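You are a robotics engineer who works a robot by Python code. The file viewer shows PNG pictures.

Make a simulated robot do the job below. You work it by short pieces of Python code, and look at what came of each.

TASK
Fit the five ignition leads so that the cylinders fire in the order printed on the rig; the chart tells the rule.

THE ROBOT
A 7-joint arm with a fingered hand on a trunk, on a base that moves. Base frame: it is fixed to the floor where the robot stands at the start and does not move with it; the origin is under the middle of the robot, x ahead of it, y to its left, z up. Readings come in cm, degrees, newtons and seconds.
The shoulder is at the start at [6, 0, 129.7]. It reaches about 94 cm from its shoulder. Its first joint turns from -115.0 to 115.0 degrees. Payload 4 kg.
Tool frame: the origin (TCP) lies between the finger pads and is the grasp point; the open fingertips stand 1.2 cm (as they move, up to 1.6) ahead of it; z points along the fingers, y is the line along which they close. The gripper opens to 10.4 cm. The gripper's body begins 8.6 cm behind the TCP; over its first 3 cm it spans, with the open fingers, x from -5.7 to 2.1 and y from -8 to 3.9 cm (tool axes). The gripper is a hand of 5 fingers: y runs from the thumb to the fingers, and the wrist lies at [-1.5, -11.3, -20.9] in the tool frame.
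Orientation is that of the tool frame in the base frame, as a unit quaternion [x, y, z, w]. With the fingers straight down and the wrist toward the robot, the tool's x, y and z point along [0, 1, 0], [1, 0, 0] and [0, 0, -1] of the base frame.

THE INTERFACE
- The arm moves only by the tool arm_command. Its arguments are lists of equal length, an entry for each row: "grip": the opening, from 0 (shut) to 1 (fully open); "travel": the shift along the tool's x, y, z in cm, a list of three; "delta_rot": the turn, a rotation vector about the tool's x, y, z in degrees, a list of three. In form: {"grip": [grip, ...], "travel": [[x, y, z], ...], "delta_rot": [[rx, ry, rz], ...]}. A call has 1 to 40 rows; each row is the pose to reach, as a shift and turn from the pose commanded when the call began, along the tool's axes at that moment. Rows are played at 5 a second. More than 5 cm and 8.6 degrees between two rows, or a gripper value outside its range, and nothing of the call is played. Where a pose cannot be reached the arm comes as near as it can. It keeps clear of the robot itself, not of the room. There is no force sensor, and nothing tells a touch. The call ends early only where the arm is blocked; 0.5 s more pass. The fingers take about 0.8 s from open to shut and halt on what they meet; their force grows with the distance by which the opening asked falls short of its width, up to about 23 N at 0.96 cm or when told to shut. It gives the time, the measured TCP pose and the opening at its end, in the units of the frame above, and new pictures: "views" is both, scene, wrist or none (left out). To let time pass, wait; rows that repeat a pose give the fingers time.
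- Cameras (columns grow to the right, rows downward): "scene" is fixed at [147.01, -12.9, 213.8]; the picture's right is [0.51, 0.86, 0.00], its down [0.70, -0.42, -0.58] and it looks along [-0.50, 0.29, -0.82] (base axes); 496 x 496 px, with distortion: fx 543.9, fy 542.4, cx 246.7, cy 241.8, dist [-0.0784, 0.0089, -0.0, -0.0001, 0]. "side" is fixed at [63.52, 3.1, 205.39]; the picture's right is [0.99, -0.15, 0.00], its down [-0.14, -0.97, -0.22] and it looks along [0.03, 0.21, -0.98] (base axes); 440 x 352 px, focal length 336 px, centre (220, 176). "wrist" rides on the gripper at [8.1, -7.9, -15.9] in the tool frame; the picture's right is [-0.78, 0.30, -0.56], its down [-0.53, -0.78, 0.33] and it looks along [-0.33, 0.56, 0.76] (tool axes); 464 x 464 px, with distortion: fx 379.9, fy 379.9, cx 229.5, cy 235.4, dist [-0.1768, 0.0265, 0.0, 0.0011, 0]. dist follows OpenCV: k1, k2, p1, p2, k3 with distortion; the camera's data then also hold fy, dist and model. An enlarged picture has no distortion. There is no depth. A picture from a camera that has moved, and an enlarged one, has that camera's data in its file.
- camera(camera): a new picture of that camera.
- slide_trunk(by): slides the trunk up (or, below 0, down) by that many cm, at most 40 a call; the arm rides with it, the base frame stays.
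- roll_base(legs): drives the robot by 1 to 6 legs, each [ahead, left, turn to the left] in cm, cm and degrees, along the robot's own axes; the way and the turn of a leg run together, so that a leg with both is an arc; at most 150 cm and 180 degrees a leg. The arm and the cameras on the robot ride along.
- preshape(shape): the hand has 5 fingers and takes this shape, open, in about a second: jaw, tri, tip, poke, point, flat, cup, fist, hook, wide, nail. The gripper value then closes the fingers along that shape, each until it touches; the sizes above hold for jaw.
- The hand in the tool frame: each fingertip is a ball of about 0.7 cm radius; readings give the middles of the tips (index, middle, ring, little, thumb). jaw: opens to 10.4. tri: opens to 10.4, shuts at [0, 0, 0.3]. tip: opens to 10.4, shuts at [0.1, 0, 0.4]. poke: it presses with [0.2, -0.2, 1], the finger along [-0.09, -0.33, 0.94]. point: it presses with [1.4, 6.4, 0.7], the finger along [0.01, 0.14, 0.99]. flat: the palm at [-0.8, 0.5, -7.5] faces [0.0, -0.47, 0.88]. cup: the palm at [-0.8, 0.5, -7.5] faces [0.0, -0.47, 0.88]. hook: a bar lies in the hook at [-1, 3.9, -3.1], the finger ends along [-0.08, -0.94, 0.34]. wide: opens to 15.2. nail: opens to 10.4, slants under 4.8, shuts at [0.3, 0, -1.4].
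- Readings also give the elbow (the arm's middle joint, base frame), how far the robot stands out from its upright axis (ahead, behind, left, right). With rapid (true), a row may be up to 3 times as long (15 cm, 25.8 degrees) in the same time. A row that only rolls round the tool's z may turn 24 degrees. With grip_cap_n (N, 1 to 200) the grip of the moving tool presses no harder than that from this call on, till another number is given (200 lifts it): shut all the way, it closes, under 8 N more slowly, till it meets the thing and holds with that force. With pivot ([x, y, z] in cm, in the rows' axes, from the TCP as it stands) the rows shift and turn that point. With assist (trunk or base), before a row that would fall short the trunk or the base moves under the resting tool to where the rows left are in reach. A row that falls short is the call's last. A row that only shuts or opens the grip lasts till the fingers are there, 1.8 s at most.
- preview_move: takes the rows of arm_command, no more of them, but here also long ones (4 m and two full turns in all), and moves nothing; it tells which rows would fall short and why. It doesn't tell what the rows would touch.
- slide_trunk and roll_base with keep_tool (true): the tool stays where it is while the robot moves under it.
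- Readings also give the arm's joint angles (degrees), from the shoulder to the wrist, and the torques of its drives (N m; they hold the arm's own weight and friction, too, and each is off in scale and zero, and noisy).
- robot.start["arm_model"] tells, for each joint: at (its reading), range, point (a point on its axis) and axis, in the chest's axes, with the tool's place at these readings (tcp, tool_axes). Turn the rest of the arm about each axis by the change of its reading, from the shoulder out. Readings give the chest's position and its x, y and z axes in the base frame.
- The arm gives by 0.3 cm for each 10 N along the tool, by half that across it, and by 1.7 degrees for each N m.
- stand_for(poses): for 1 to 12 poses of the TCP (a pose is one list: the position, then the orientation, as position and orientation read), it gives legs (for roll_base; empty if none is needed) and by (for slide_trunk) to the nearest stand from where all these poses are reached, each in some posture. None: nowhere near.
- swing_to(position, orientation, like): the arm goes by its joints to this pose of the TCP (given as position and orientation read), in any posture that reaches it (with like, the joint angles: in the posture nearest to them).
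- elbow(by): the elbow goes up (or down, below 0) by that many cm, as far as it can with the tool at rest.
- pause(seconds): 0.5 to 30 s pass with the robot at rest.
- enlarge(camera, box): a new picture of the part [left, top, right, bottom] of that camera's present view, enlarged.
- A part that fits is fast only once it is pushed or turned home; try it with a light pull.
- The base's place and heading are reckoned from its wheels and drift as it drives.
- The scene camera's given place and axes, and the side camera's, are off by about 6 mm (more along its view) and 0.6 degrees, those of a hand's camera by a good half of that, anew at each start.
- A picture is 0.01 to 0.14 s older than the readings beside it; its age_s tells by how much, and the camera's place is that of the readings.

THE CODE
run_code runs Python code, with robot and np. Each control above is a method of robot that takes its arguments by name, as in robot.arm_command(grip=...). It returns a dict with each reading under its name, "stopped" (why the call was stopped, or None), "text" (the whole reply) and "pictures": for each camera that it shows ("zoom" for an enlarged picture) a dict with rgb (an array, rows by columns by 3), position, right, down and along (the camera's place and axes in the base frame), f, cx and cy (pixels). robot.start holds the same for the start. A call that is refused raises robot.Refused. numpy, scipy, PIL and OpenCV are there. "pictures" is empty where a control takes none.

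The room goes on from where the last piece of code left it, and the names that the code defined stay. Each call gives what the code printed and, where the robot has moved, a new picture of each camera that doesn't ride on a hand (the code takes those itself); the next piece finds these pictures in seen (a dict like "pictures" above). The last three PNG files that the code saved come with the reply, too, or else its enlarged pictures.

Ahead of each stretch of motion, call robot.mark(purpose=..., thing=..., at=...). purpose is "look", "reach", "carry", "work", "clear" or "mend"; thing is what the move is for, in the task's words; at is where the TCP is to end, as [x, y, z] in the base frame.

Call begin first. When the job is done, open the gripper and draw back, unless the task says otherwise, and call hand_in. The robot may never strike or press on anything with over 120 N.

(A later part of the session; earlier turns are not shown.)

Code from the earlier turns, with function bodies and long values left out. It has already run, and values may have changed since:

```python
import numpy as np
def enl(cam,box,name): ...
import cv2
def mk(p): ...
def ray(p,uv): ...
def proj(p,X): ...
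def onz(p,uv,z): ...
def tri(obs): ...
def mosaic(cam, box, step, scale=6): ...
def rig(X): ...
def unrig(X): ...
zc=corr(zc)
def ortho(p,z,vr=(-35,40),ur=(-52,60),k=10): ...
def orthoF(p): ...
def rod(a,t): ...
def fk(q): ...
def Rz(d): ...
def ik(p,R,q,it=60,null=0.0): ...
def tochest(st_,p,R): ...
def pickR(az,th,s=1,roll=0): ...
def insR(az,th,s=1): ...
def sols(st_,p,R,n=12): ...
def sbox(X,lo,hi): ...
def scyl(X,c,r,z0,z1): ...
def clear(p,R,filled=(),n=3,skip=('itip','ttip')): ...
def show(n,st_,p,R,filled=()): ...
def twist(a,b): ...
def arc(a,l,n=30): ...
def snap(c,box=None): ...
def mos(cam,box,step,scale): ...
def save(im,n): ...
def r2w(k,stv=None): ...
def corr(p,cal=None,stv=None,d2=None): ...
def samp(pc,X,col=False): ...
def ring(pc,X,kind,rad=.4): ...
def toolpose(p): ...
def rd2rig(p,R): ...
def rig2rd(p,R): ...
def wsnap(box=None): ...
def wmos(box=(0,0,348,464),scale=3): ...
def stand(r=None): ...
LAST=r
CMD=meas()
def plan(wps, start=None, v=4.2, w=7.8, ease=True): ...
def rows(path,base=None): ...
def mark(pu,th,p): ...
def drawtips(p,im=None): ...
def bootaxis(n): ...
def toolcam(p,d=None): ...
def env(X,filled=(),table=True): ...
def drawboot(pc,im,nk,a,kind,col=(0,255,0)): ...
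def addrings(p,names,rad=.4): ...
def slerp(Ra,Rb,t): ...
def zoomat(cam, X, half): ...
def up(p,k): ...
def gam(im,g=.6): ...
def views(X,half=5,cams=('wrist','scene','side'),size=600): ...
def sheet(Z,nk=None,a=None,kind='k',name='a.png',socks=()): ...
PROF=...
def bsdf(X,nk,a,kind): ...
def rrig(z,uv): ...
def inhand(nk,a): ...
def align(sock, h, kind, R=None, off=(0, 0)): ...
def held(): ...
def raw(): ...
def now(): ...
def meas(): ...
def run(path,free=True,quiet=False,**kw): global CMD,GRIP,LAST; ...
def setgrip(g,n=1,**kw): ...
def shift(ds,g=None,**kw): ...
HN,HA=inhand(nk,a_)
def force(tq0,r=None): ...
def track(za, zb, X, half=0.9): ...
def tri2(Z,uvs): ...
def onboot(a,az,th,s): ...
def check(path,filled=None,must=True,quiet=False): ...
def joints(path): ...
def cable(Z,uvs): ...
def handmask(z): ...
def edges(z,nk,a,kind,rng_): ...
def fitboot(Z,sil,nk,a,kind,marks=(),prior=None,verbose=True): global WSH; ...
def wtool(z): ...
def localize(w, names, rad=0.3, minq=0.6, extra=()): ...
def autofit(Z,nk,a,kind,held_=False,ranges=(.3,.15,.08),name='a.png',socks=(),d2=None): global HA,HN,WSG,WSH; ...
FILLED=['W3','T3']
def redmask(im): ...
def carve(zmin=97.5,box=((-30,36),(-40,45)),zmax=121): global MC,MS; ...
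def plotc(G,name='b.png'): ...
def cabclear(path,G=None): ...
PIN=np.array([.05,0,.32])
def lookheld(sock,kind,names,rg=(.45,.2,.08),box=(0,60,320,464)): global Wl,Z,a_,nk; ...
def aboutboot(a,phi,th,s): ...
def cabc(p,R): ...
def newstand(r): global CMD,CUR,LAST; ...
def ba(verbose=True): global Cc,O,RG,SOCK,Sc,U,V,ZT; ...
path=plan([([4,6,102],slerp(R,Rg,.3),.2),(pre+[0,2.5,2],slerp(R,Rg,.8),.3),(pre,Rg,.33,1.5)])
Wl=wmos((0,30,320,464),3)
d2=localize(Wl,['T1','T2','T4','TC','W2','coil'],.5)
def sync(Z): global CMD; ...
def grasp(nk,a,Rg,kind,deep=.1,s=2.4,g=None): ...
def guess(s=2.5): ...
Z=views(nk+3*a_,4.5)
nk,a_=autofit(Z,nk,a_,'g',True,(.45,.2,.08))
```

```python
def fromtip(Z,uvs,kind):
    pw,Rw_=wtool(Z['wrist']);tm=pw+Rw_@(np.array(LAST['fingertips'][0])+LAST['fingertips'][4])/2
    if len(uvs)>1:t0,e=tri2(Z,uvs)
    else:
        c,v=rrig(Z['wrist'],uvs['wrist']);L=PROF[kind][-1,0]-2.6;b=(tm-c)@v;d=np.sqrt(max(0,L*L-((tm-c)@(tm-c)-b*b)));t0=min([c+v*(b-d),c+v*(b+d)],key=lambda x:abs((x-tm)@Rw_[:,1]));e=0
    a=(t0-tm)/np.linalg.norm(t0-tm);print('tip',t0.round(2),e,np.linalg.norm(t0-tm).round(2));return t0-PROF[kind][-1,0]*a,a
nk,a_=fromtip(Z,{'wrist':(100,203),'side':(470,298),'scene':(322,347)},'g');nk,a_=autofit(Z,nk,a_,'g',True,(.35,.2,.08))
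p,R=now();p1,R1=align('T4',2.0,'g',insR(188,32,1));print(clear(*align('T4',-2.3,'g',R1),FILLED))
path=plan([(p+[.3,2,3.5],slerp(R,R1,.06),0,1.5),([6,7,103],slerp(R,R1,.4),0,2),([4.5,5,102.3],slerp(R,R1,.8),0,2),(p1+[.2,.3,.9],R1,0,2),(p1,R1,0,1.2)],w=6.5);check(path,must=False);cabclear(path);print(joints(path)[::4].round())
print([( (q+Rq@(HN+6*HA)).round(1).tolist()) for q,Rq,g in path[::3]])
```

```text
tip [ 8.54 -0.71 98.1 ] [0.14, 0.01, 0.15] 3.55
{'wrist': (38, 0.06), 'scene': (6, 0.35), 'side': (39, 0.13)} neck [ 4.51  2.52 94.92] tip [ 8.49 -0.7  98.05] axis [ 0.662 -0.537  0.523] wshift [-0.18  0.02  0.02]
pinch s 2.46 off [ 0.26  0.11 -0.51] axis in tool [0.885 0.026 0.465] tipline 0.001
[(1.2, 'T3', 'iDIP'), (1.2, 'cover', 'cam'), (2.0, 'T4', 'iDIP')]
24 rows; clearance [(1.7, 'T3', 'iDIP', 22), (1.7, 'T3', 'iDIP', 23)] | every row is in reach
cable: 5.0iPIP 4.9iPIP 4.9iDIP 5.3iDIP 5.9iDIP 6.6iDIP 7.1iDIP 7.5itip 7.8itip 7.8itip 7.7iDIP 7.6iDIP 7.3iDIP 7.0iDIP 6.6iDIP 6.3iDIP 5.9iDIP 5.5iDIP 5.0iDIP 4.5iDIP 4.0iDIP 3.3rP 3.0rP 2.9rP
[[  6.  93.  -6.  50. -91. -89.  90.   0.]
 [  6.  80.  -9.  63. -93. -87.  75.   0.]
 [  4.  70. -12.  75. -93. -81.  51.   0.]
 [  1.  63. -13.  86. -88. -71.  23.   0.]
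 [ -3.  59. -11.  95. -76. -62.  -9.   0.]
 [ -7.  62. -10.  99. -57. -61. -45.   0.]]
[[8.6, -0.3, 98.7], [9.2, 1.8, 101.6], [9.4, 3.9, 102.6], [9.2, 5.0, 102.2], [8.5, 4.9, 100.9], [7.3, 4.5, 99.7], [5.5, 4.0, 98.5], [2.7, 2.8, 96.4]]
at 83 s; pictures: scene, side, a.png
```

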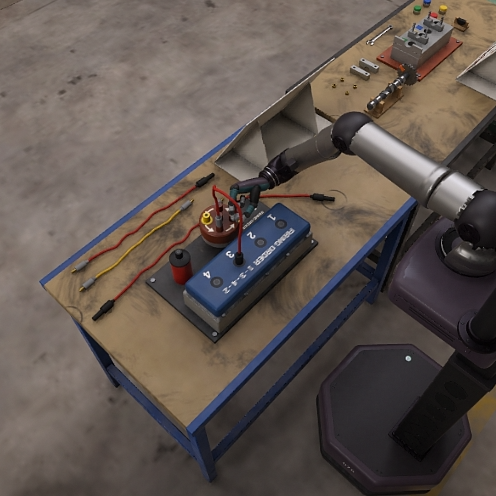

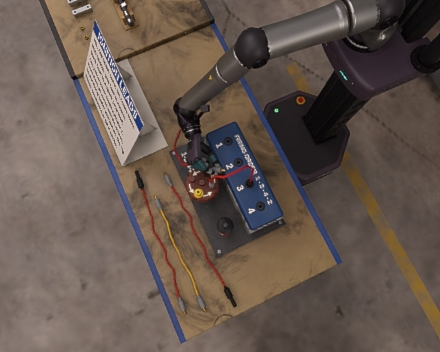

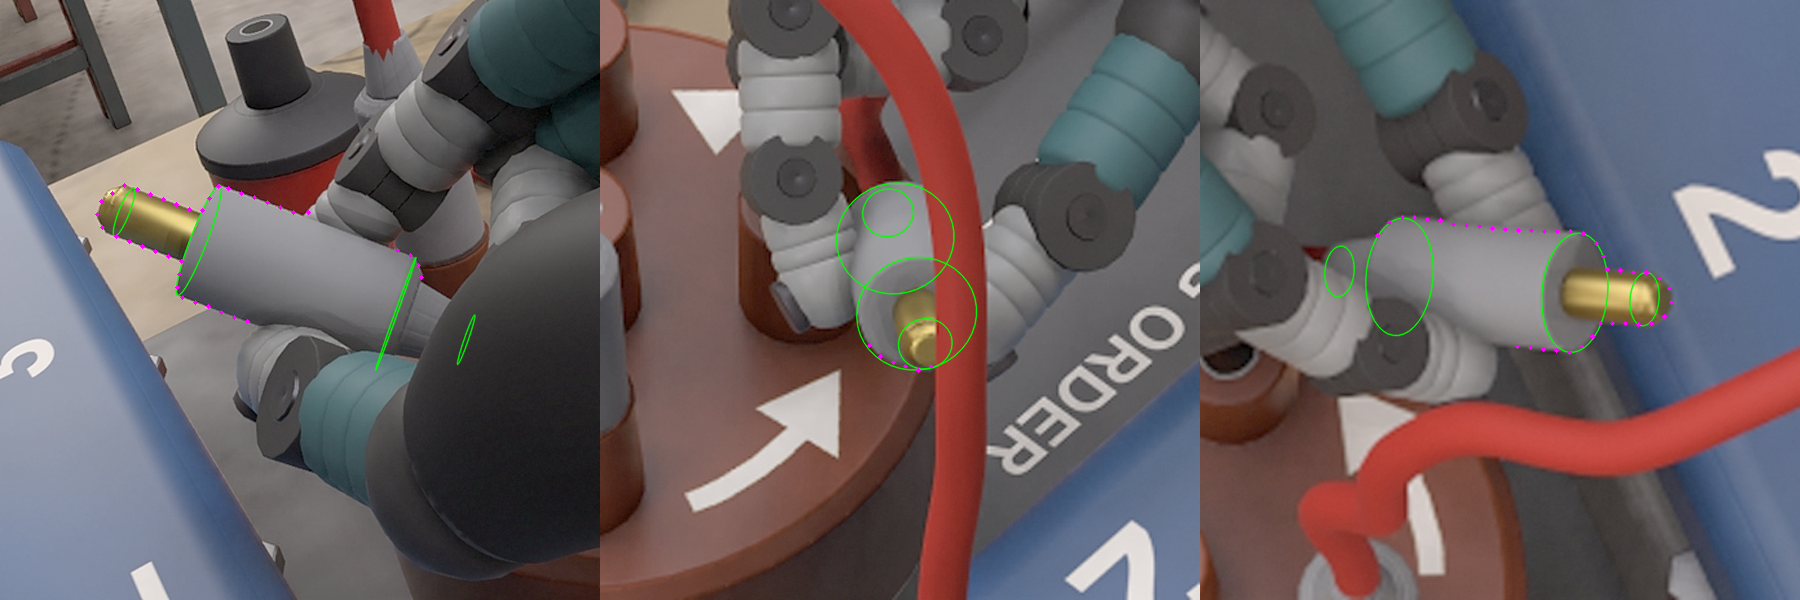

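```python
setgrip(.27,2)
nk0=np.array([4.52,2.42,94.71]);a0=np.array([.691,-.565,.451]);a0/=np.linalg.norm(a0)
Z=views(nk0+3*a0,4.5);nk,a_=autofit(Z,nk0,a0,'g',False,(.45,.2,.08))
def pinchoff(nk,a):
    pw,Rw_=wtool(Z['wrist']);tm=pw+WSH+Rw_@(np.array(LAST['fingertips'][0])+LAST['fingertips'][4])/2;s=(tm-nk)@a;print('s',s.round(2),'axis off the tips',(Rw_.T@(nk+s*a-tm)).round(2),(Rw_.T@a).round(3))
pinchoff(nk,a_)
```

```text
t 84.5 at [ 6.19  1.14 95.75] err [ 0.17 -0.12 -0.05] [ 0.15 -0.39 -0.25] w 2.84 tips [-0.06, 2.07, 0.42] [0.05, -2.25, 0.23] q [6, 94, -5, 49, -90, -88, 92] tq [-1.25, -23.32, 0.69, -3.41, 0.72, -1.0, 0.06]
{'wrist': (60, 0.06), 'scene': (17, 0.29), 'side': (50, 0.11)} neck [ 4.6   2.46 94.78] tip [ 8.92 -0.75 97.42] axis [ 0.721 -0.535  0.441] wshift [-0.18 -0.02  0.02]
s 2.36 axis off the tips [ 0.2  -0.1  -0.34] [ 0.851 -0.05   0.523]
at 85 s; pictures: scene, side, a.png
```

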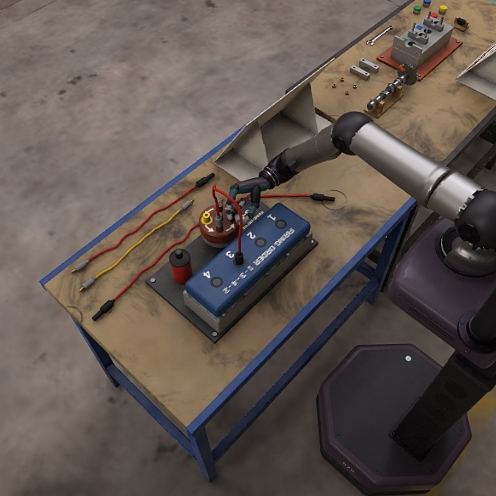

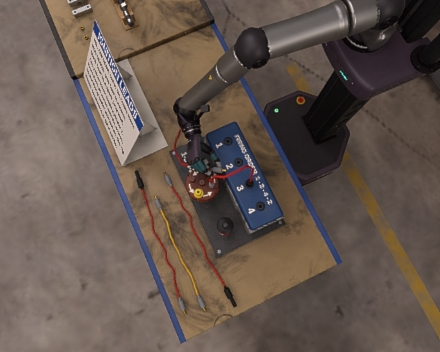

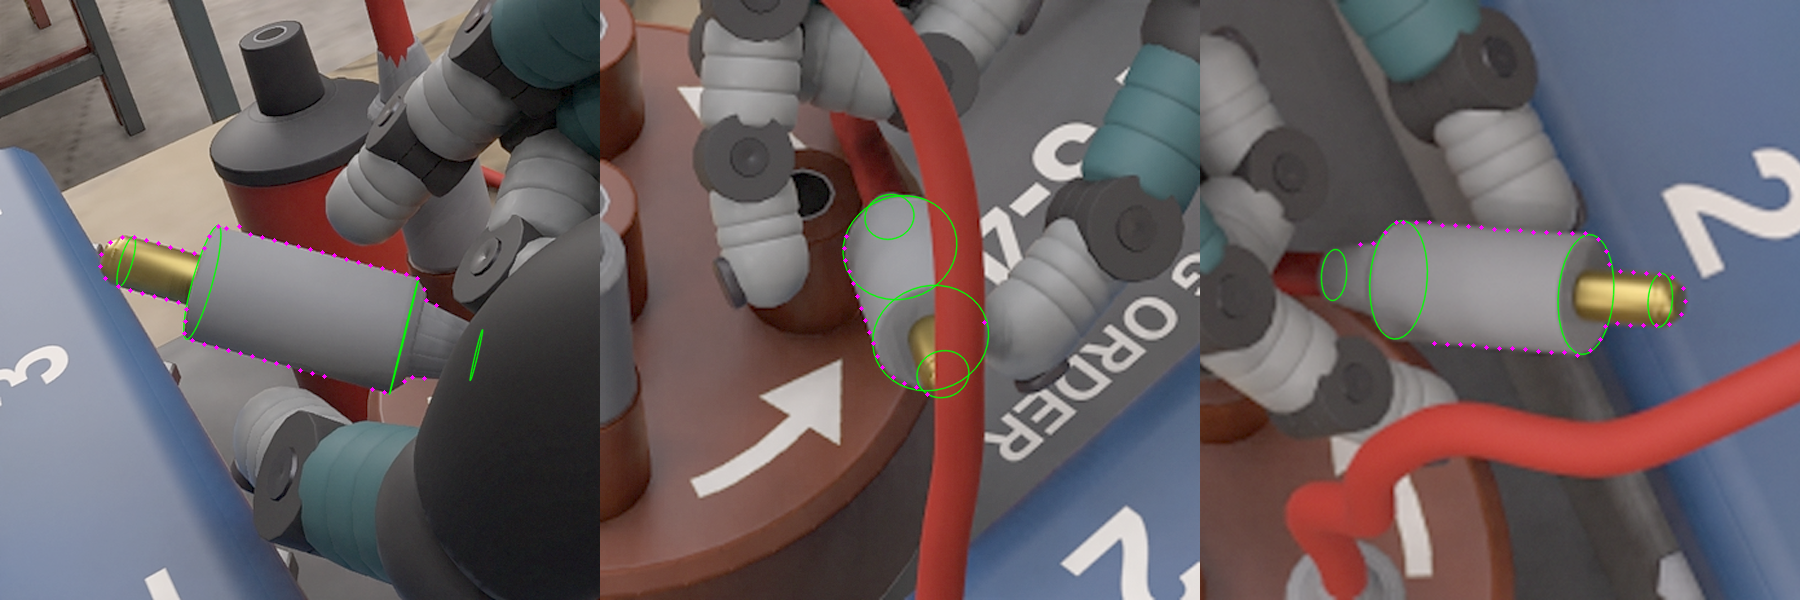

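```python
def tipsheet(Z,name='b.png',d=(0,0,0)):
    p,R=now();ims=[]
    for c,z in Z.items():
        if c=='wrist':ims.append(drawtips(z,gam(z['rgb']).copy()));continue
        pc=corr(z);im=gam(z['rgb']).copy()
        for i in(0,4):
            X=unrig(p+d+R@np.array(LAST['fingertips'][i]));uv=proj(pc,X)[0];rr=.72*pc['f']/((X-pc['position'])@pc['along']);cv2.circle(im,tuple((uv*16).astype(int).tolist()),int(rr*16),(0,255,0),1,cv2.LINE_AA,4)
        ims.append(im)
    save(np.hstack(ims),name)
tipsheet(Z);p,R=now();tm=p+R@(np.array(LAST['fingertips'][0])+LAST['fingertips'][4])/2;s=(tm-nk)@a_;print(s,R.T@(nk+s*a_-tm),wtool(Z['wrist'])[0]+WSH-p)
```

```text
2.2896346061792556 [ 0.12301422 -0.06139841 -0.20550474] [ 0.02926172 -0.15540067 -0.07445192]
at 85 s; pictures: b.png
```

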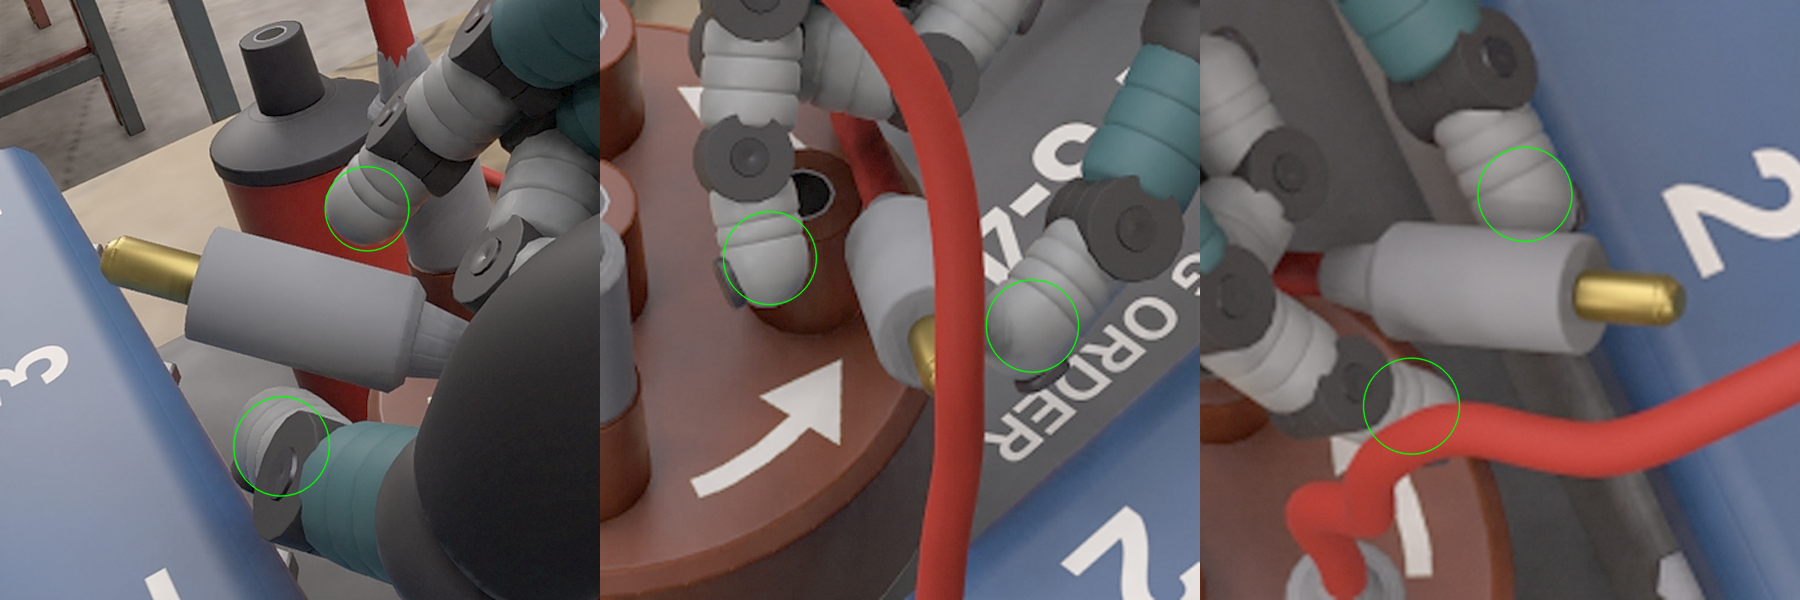

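```python
n=R[:,2]-a_*(a_@R[:,2]);n/=np.linalg.norm(n);pg=p-.23*n+.1*a_-.06*R[:,1]
run([(pg,R,.27),(pg,R,0),(pg,R,0)],free=False,grip_cap_n=12)
Z=views(nk+3*a_,4.5);nk,a_=autofit(Z,nk,a_,'g',True,(.45,.2,.08));tipsheet(Z)
def offcmd():
    p,R=now();tm=p+R@(np.array(LAST['fingertips'][0])+LAST['fingertips'][4])/2;s=(tm-nk)@a_;n=R[:,2]-a_*(a_@R[:,2]);print('by cmd: s',s.round(2),'outward',((nk-tm)@n/np.linalg.norm(n)).round(2))
offcmd()
```

```text
t 86.6 at [ 6.25  1.39 95.96] err [ 0.12  0.   -0.04] [ 0.17 -0.34 -0.28] w 1.28 tips [0.12, 1.11, 0.31] [-0.07, -1.48, 0.25] q [6, 93, -5, 50, -91, -89, 92] tq [-1.04, -23.11, 0.55, -3.69, 0.69, -1.09, 0.07]
{'wrist': (44, 0.06), 'scene': (13, 0.4), 'side': (42, 0.1)} neck [ 4.57  2.5  94.84] tip [ 9.04 -0.48 97.5 ] axis [ 0.745 -0.498  0.444] wshift [-0.14  0.03  0.02]
pinch s 2.44 off [ 0.08  0.08 -0.12] axis in tool [ 0.862 -0.088  0.5  ] tipline -0.013
by cmd: s 2.41 outward -0.09
at 87 s; pictures: scene, side, a.png, b.png
```

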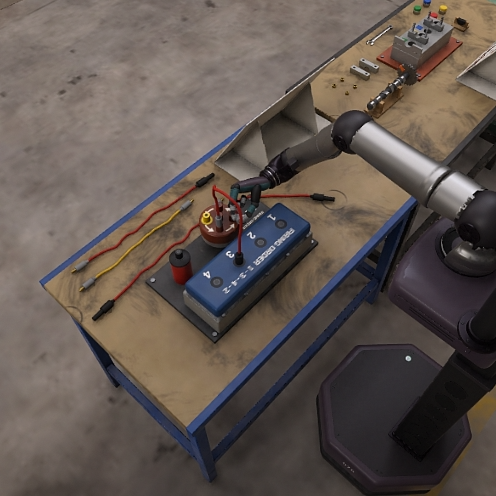

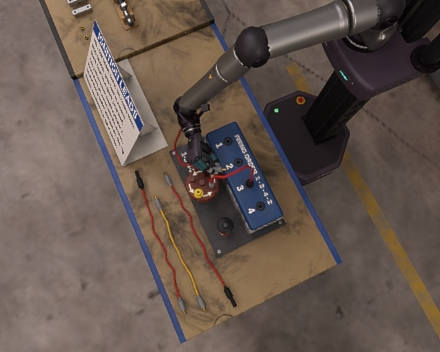

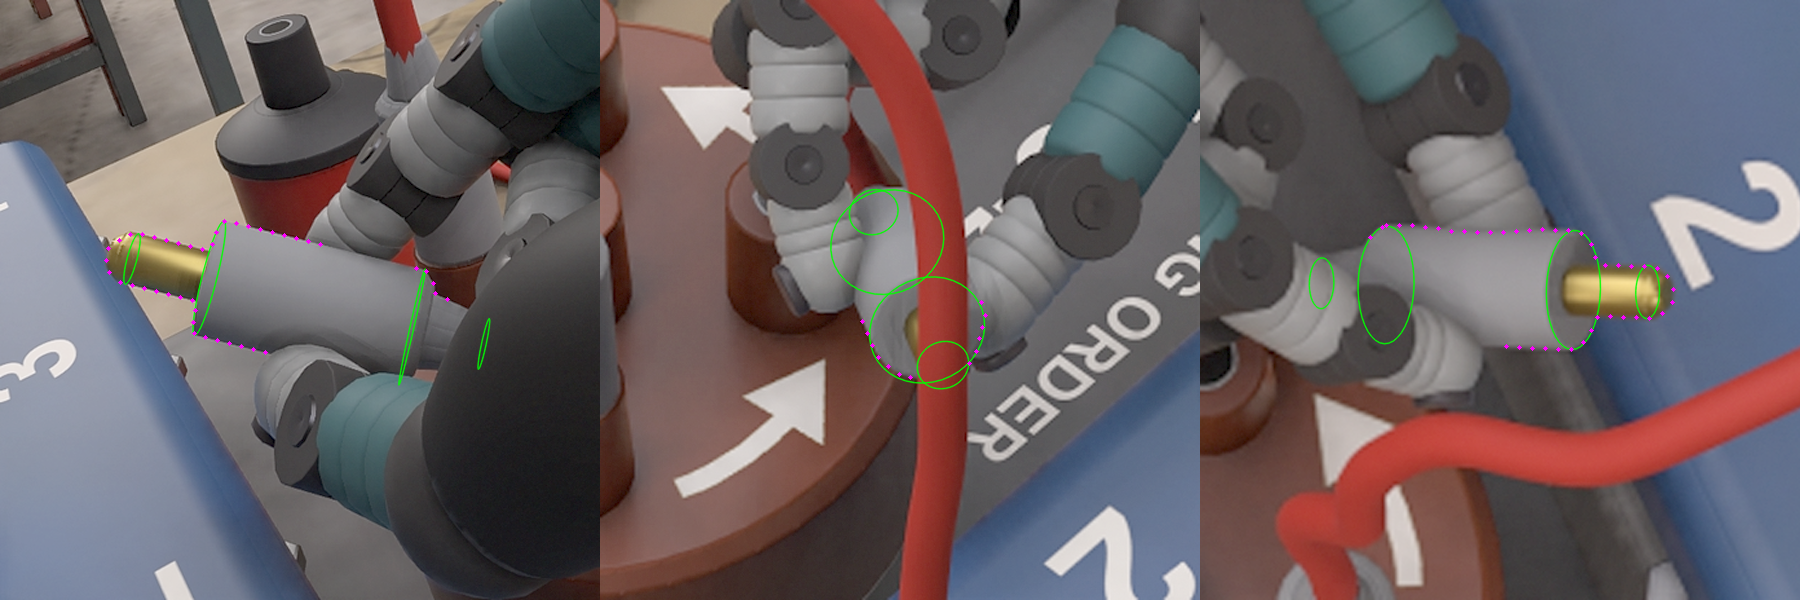

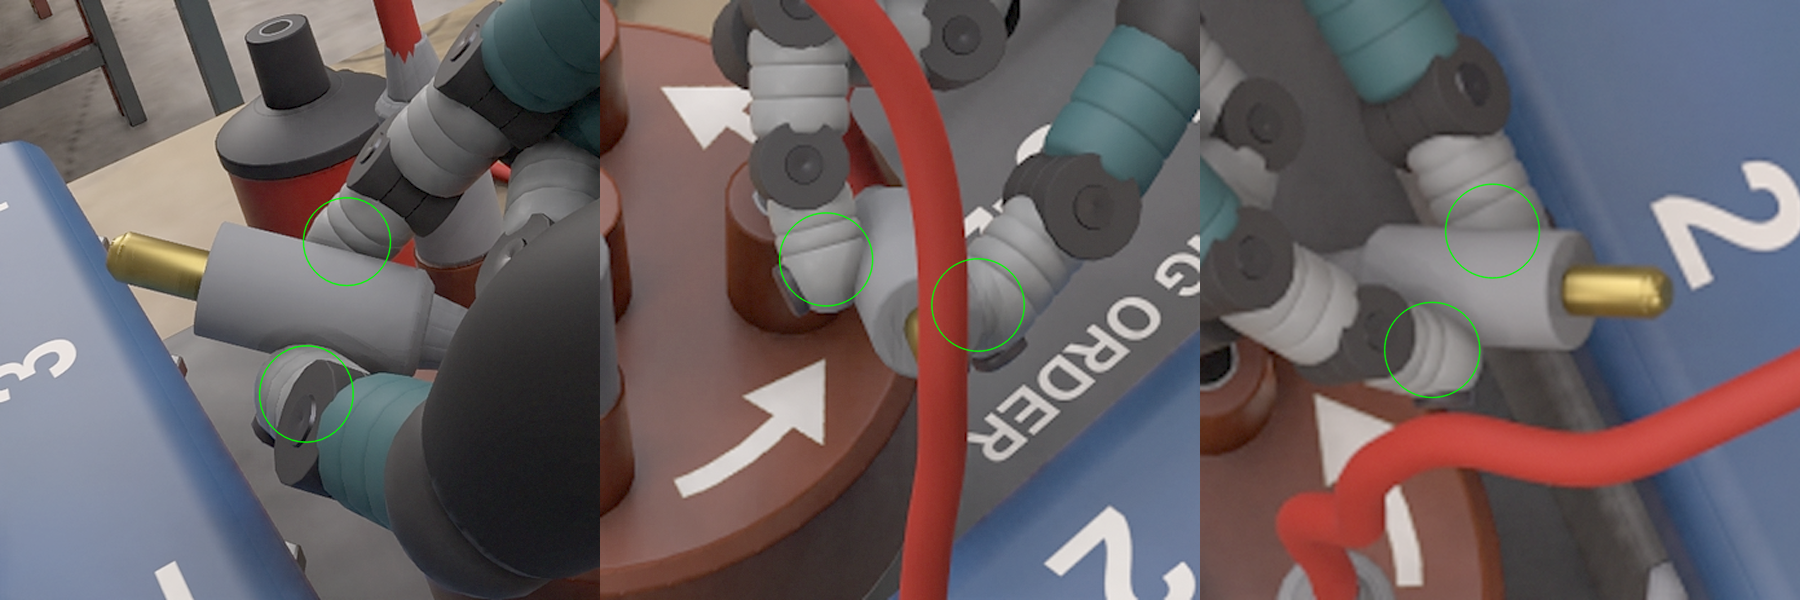

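```python
p,R=now();p1,R1=align('T4',2.0,'g',insR(188,32,1));print(clear(*align('T4',-2.3,'g',R1),FILLED))
path=plan([(p+[.3,2,3.5],slerp(R,R1,.06),0,1.5),([6,7,103],slerp(R,R1,.4),0,2),([4.5,5,102.3],slerp(R,R1,.8),0,2),(p1+[.2,.3,.9],R1,0,2),(p1,R1,0,1.2)],w=6.5);check(path)
mark('carry','grey boot of lead 4 to the third tower from the yellow one',align('T4',-1.65,'g',R1)[0])
run(path)
def lookheld(sock,kind,names,rg=(.45,.2,.08),box=(0,60,320,464)):
    global nk,a_,Z,Wl,d2
    Wl=wmos(box,3);d2=localize(Wl,names,.5)
    nk,a_=guess((np.array(LAST['fingertips'][0])/2+np.array(LAST['fingertips'][4])/2-HN)@HA);Z=views(nk+4.3*a_,4.6);nk,a_=autofit(Z,nk,a_,kind,True,rg,socks=[sock],d2=d2 if len(Wl['ob'])>1 else None);offcmd()
lookheld('T4','g',['T1','T2','T4','TC','coil'])
sheet(views([8,14,95],24,('scene','side'),600),name='c.png')
```

```text
[(0.9, 'cover', 'cam'), (1.4, 'T3', 'iDIP'), (2.4, 'T4', 'tIP')]
23 rows; clearance [(1.8, 'T3', 'iDIP', 22), (1.9, 'T3', 'iDIP', 21)] | every row is in reach
t 92.0 at [ 2.72  2.4  99.32] err [ 0.01 -0.01  0.03] [-0.09  0.08 -0.22] w 0.58 tips [0.29, 0.31, 0.13] [0.11, -0.81, 0.21] q [-5, 66, -7, 97, -56, -64, -48] tq [-1.27, -20.44, -0.23, -2.17, 0.31, -1.29, 0.09]
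T1 [0.5 0.4] 0.84; T2 [0.3 1.1] 0.71; T4 [0.4 1.4] 0.83; TC [0.5 0.8] 0.73; coil [ 0.3 -0.7] 0.43; 
d2 [-0.01 -0.02  0.02  0.01  0.   -0.  ] res [-0.1  0.4  0.1 -0.1  0.  -0.3 -0.1  0.1] sd [0.035 0.031 0.066] tool - cmd [-0.01 -0.05 -0.07]
{'wrist': (24, 0.38), 'side': (5, 0.17)} neck [  3.15   2.23 101.73] tip [ 2.82  2.8  95.77] axis [-0.055  0.095 -0.994] wshift [-0. -0. -0.]
tip - T4 [0.27 0.25 2.24]
pinch s 2.82 off [ 0.22  0.13 -0.3 ] axis in tool [ 0.83  -0.183  0.528] tipline -0.086
by cmd: s 2.76 outward -0.32
at 101 s; pictures: scene, side, a.png, c.png
```

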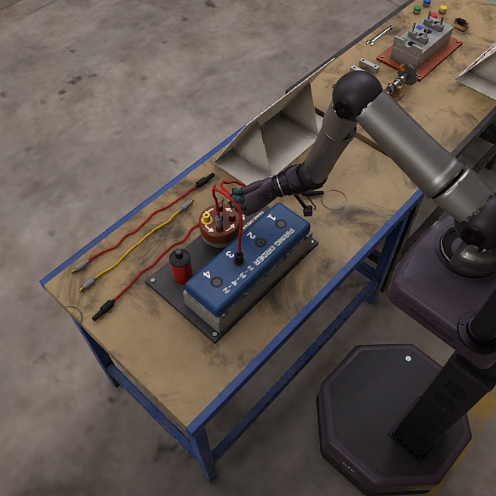

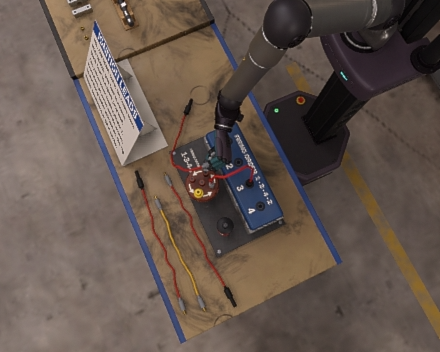

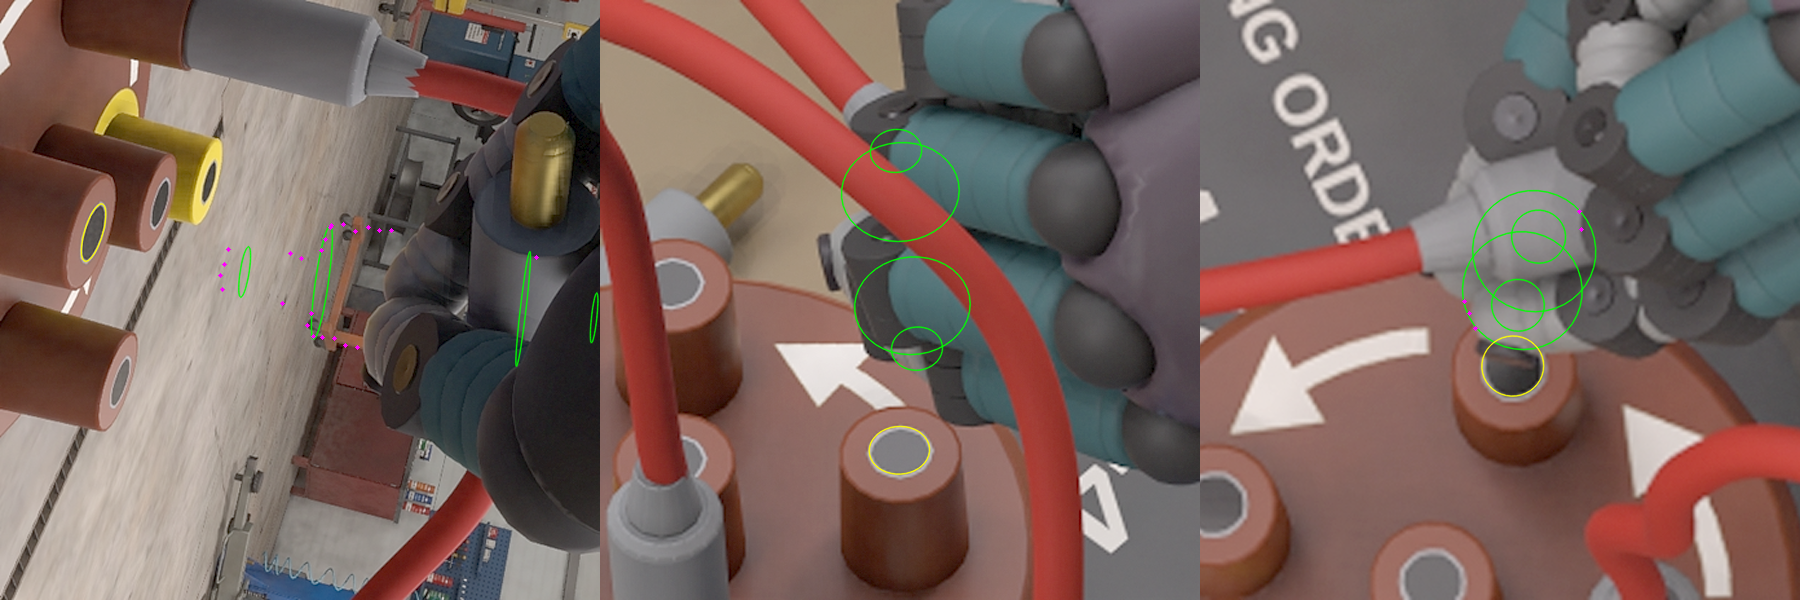

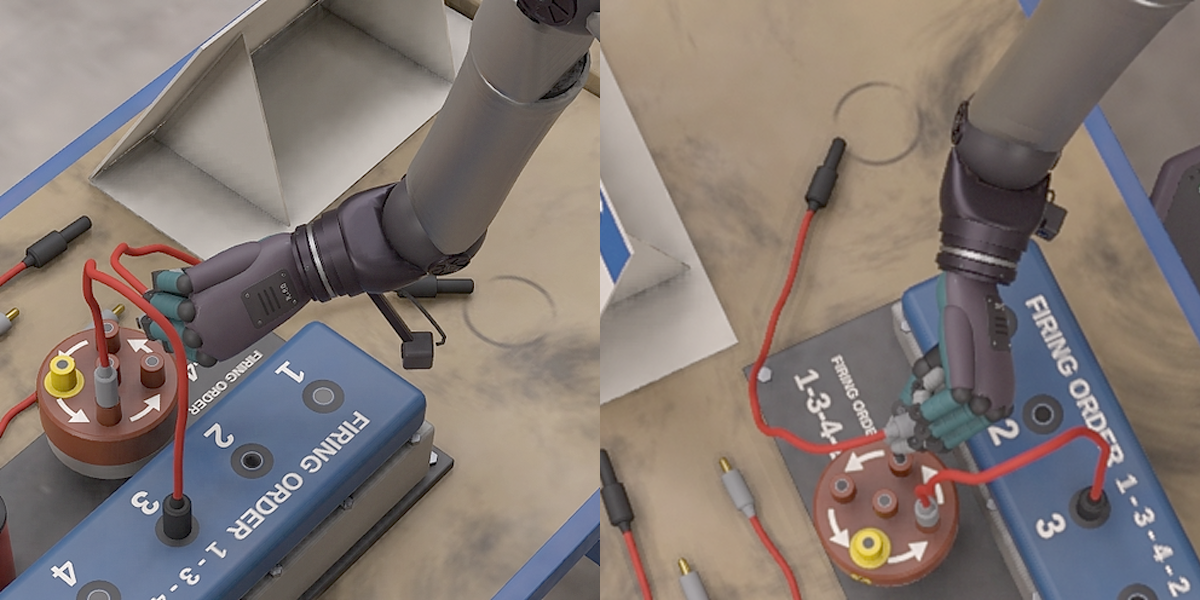

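```python
sheet(views([4,2.5,100],5))
p,R=now();R2=insR(180,45,1)
path=plan([([4,12,99.8],R,0,3),([10,23,95],slerp(R,R2,.4),0,3),([18,26,84.5],R2,0,2.5)]);check(path);cabclear(path)
mark('mend','set lead 4 down on the open bench to grip it anew',[18,26,84.5])
run(path)
sheet(views([10,26,83],22,('scene','side'),700),name='b.png');save(wsnap(),'c.png')
```

```text
16 rows; clearance [(3.0, 'T3', 'iDIP', 0), (4.3, 'table', 'iDIP', 15)] | every row is in reach
cable: 4.4rP 6.9iDIP 9.4iDIP 12.0iDIP 14.8iDIP 17.5iDIP 20.2rP 22.5rP 24.7rP 26.1rP 27.6lP 28.7iPIP 29.6iPIP 30.3rM 30.5rM 30.7rM
t 106.5 at [18.05 26.06 84.5 ] err [ 0.05  0.06 -0.  ] [ 0.04 -0.21  0.08] w 0.0 tips [0.19, 0.24, 0.29] [0.16, -0.91, 0.39] q [16, 84, -20, 97, -70, -74, -51] tq [-1.71, -17.73, -1.6, 0.2, 0.22, -1.0, 0.05]
at 107 s; pictures: scene, side, a.png, b.png, c.png
```

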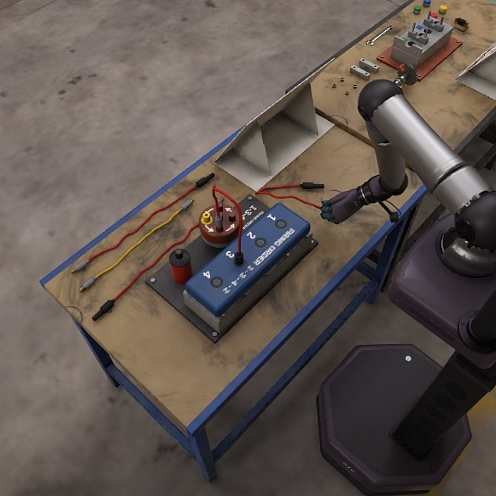

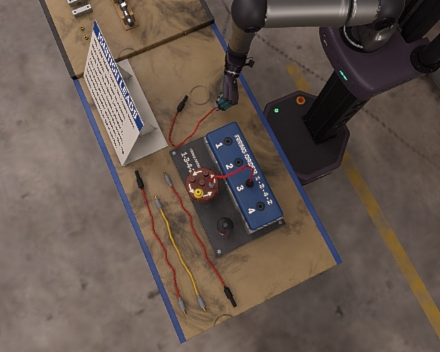

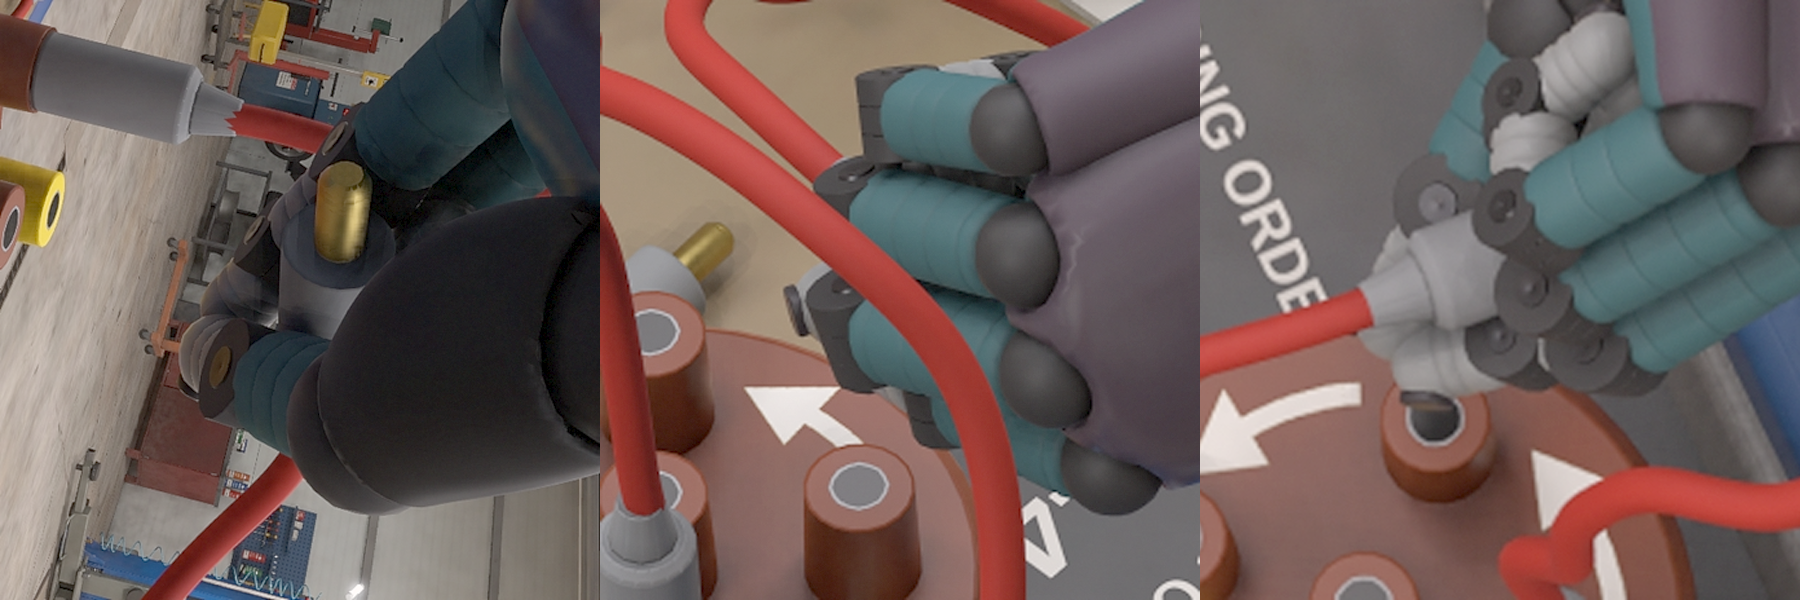

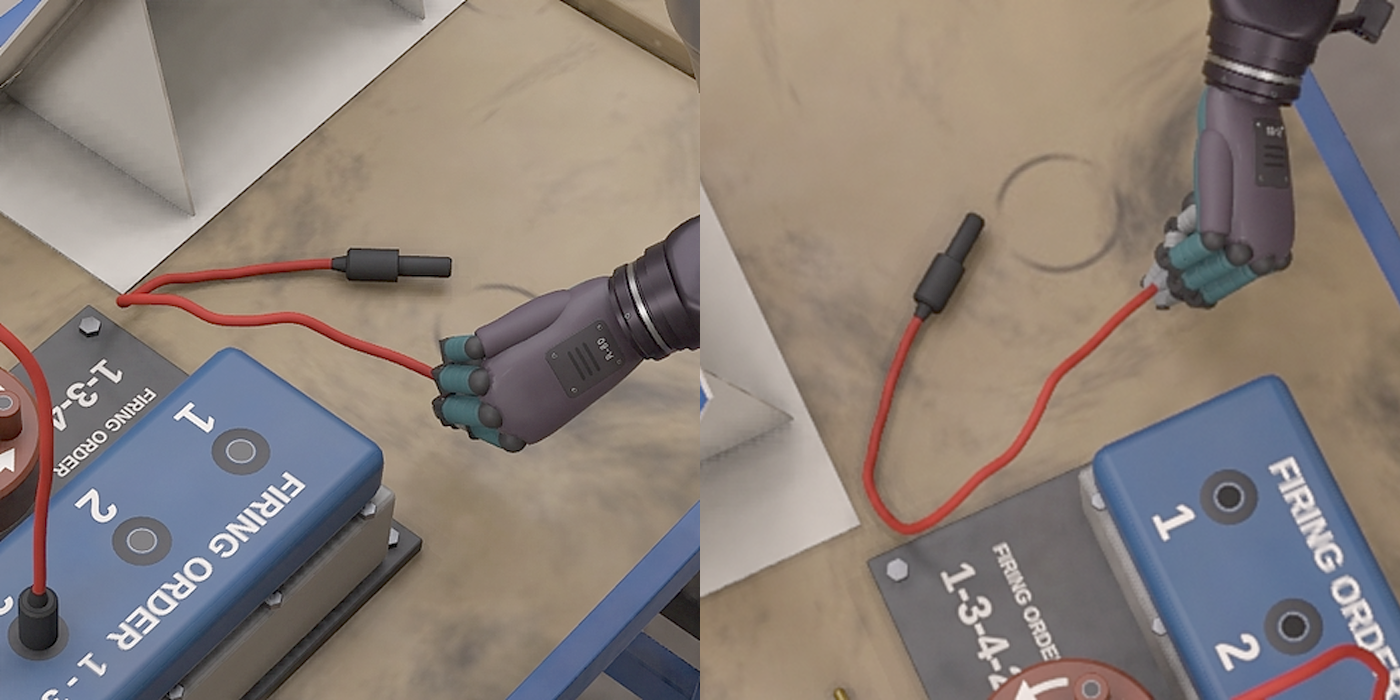

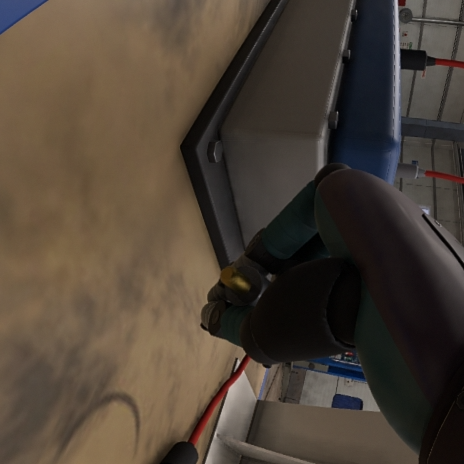

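```python
p,R=now();p1=p+[.5,.5,-2.6]
path=plan([(p1,R,0,1.3)],ease=False);check(path);run(path+[(p1,R,.6),(p1,R,.6)],grip_cap_n=200)
sheet(views([18,26,82],9,('wrist','scene','side'),600),name='b.png')
```

```text
3 rows; clearance [(1.7, 'table', 'iDIP', 2), (2.6, 'table', 'iDIP', 1)] | every row is in reach
t 108.8 at [18.5  26.52 81.88] err [-0.01 -0.   -0.02] [ 0.04 -0.11 -0.04] w 6.53 tips [0.04, 3.9, 0.39] [0.01, -4.07, 0.28] q [18, 88, -20, 94, -70, -74, -52] tq [-1.36, -18.41, -1.7, 0.8, 0.0, -1.03, 0.08]
at 109 s; pictures: scene, side, b.png
```

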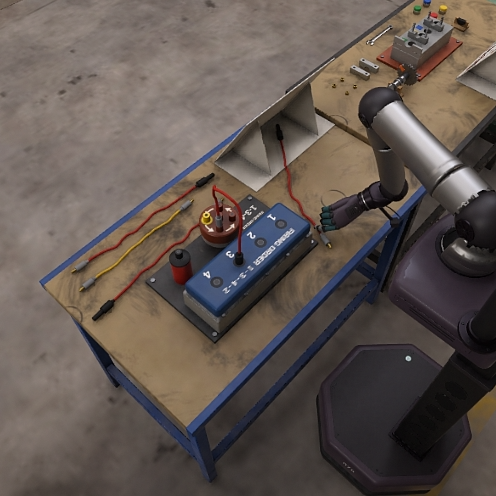

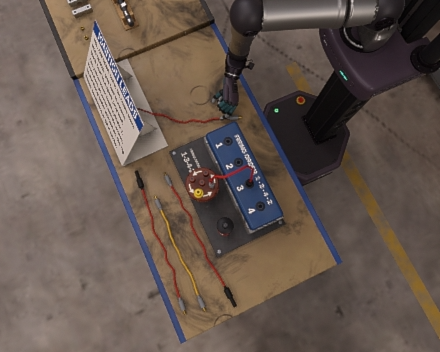

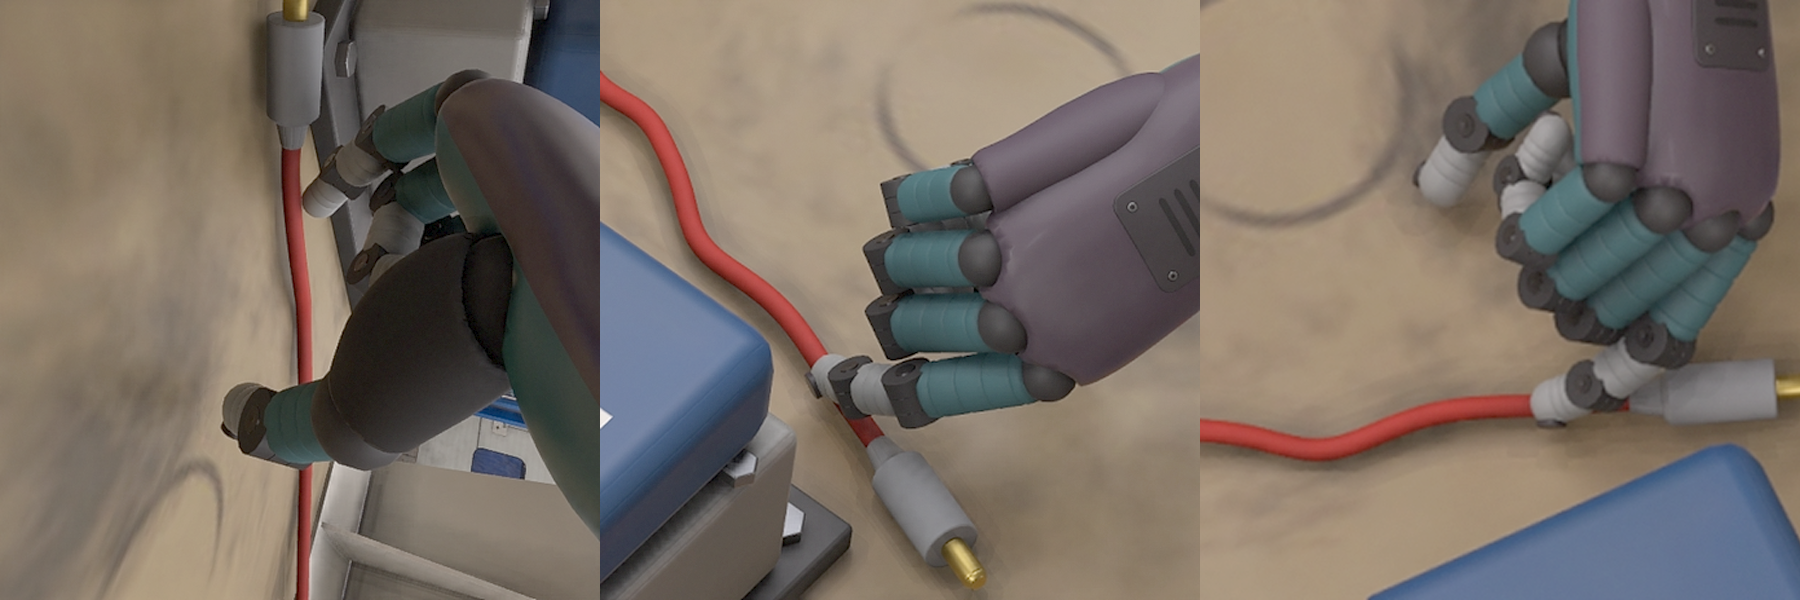

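```python
Z=views([23.5,20.5,81],5,('wrist','scene','side'),600);sheet(Z)
Z2=views([-5,35,82],24,('scene','side'),700);sheet(Z2,name='b.png')
z=robot.enlarge(camera='scene',box=[205,45,345,195])['pictures']['zoom'];save(np.hstack([z['rgb'],zc['rgb']]),'c.png')
```

```text
at 109 s; pictures: a.png, b.png, c.png
```

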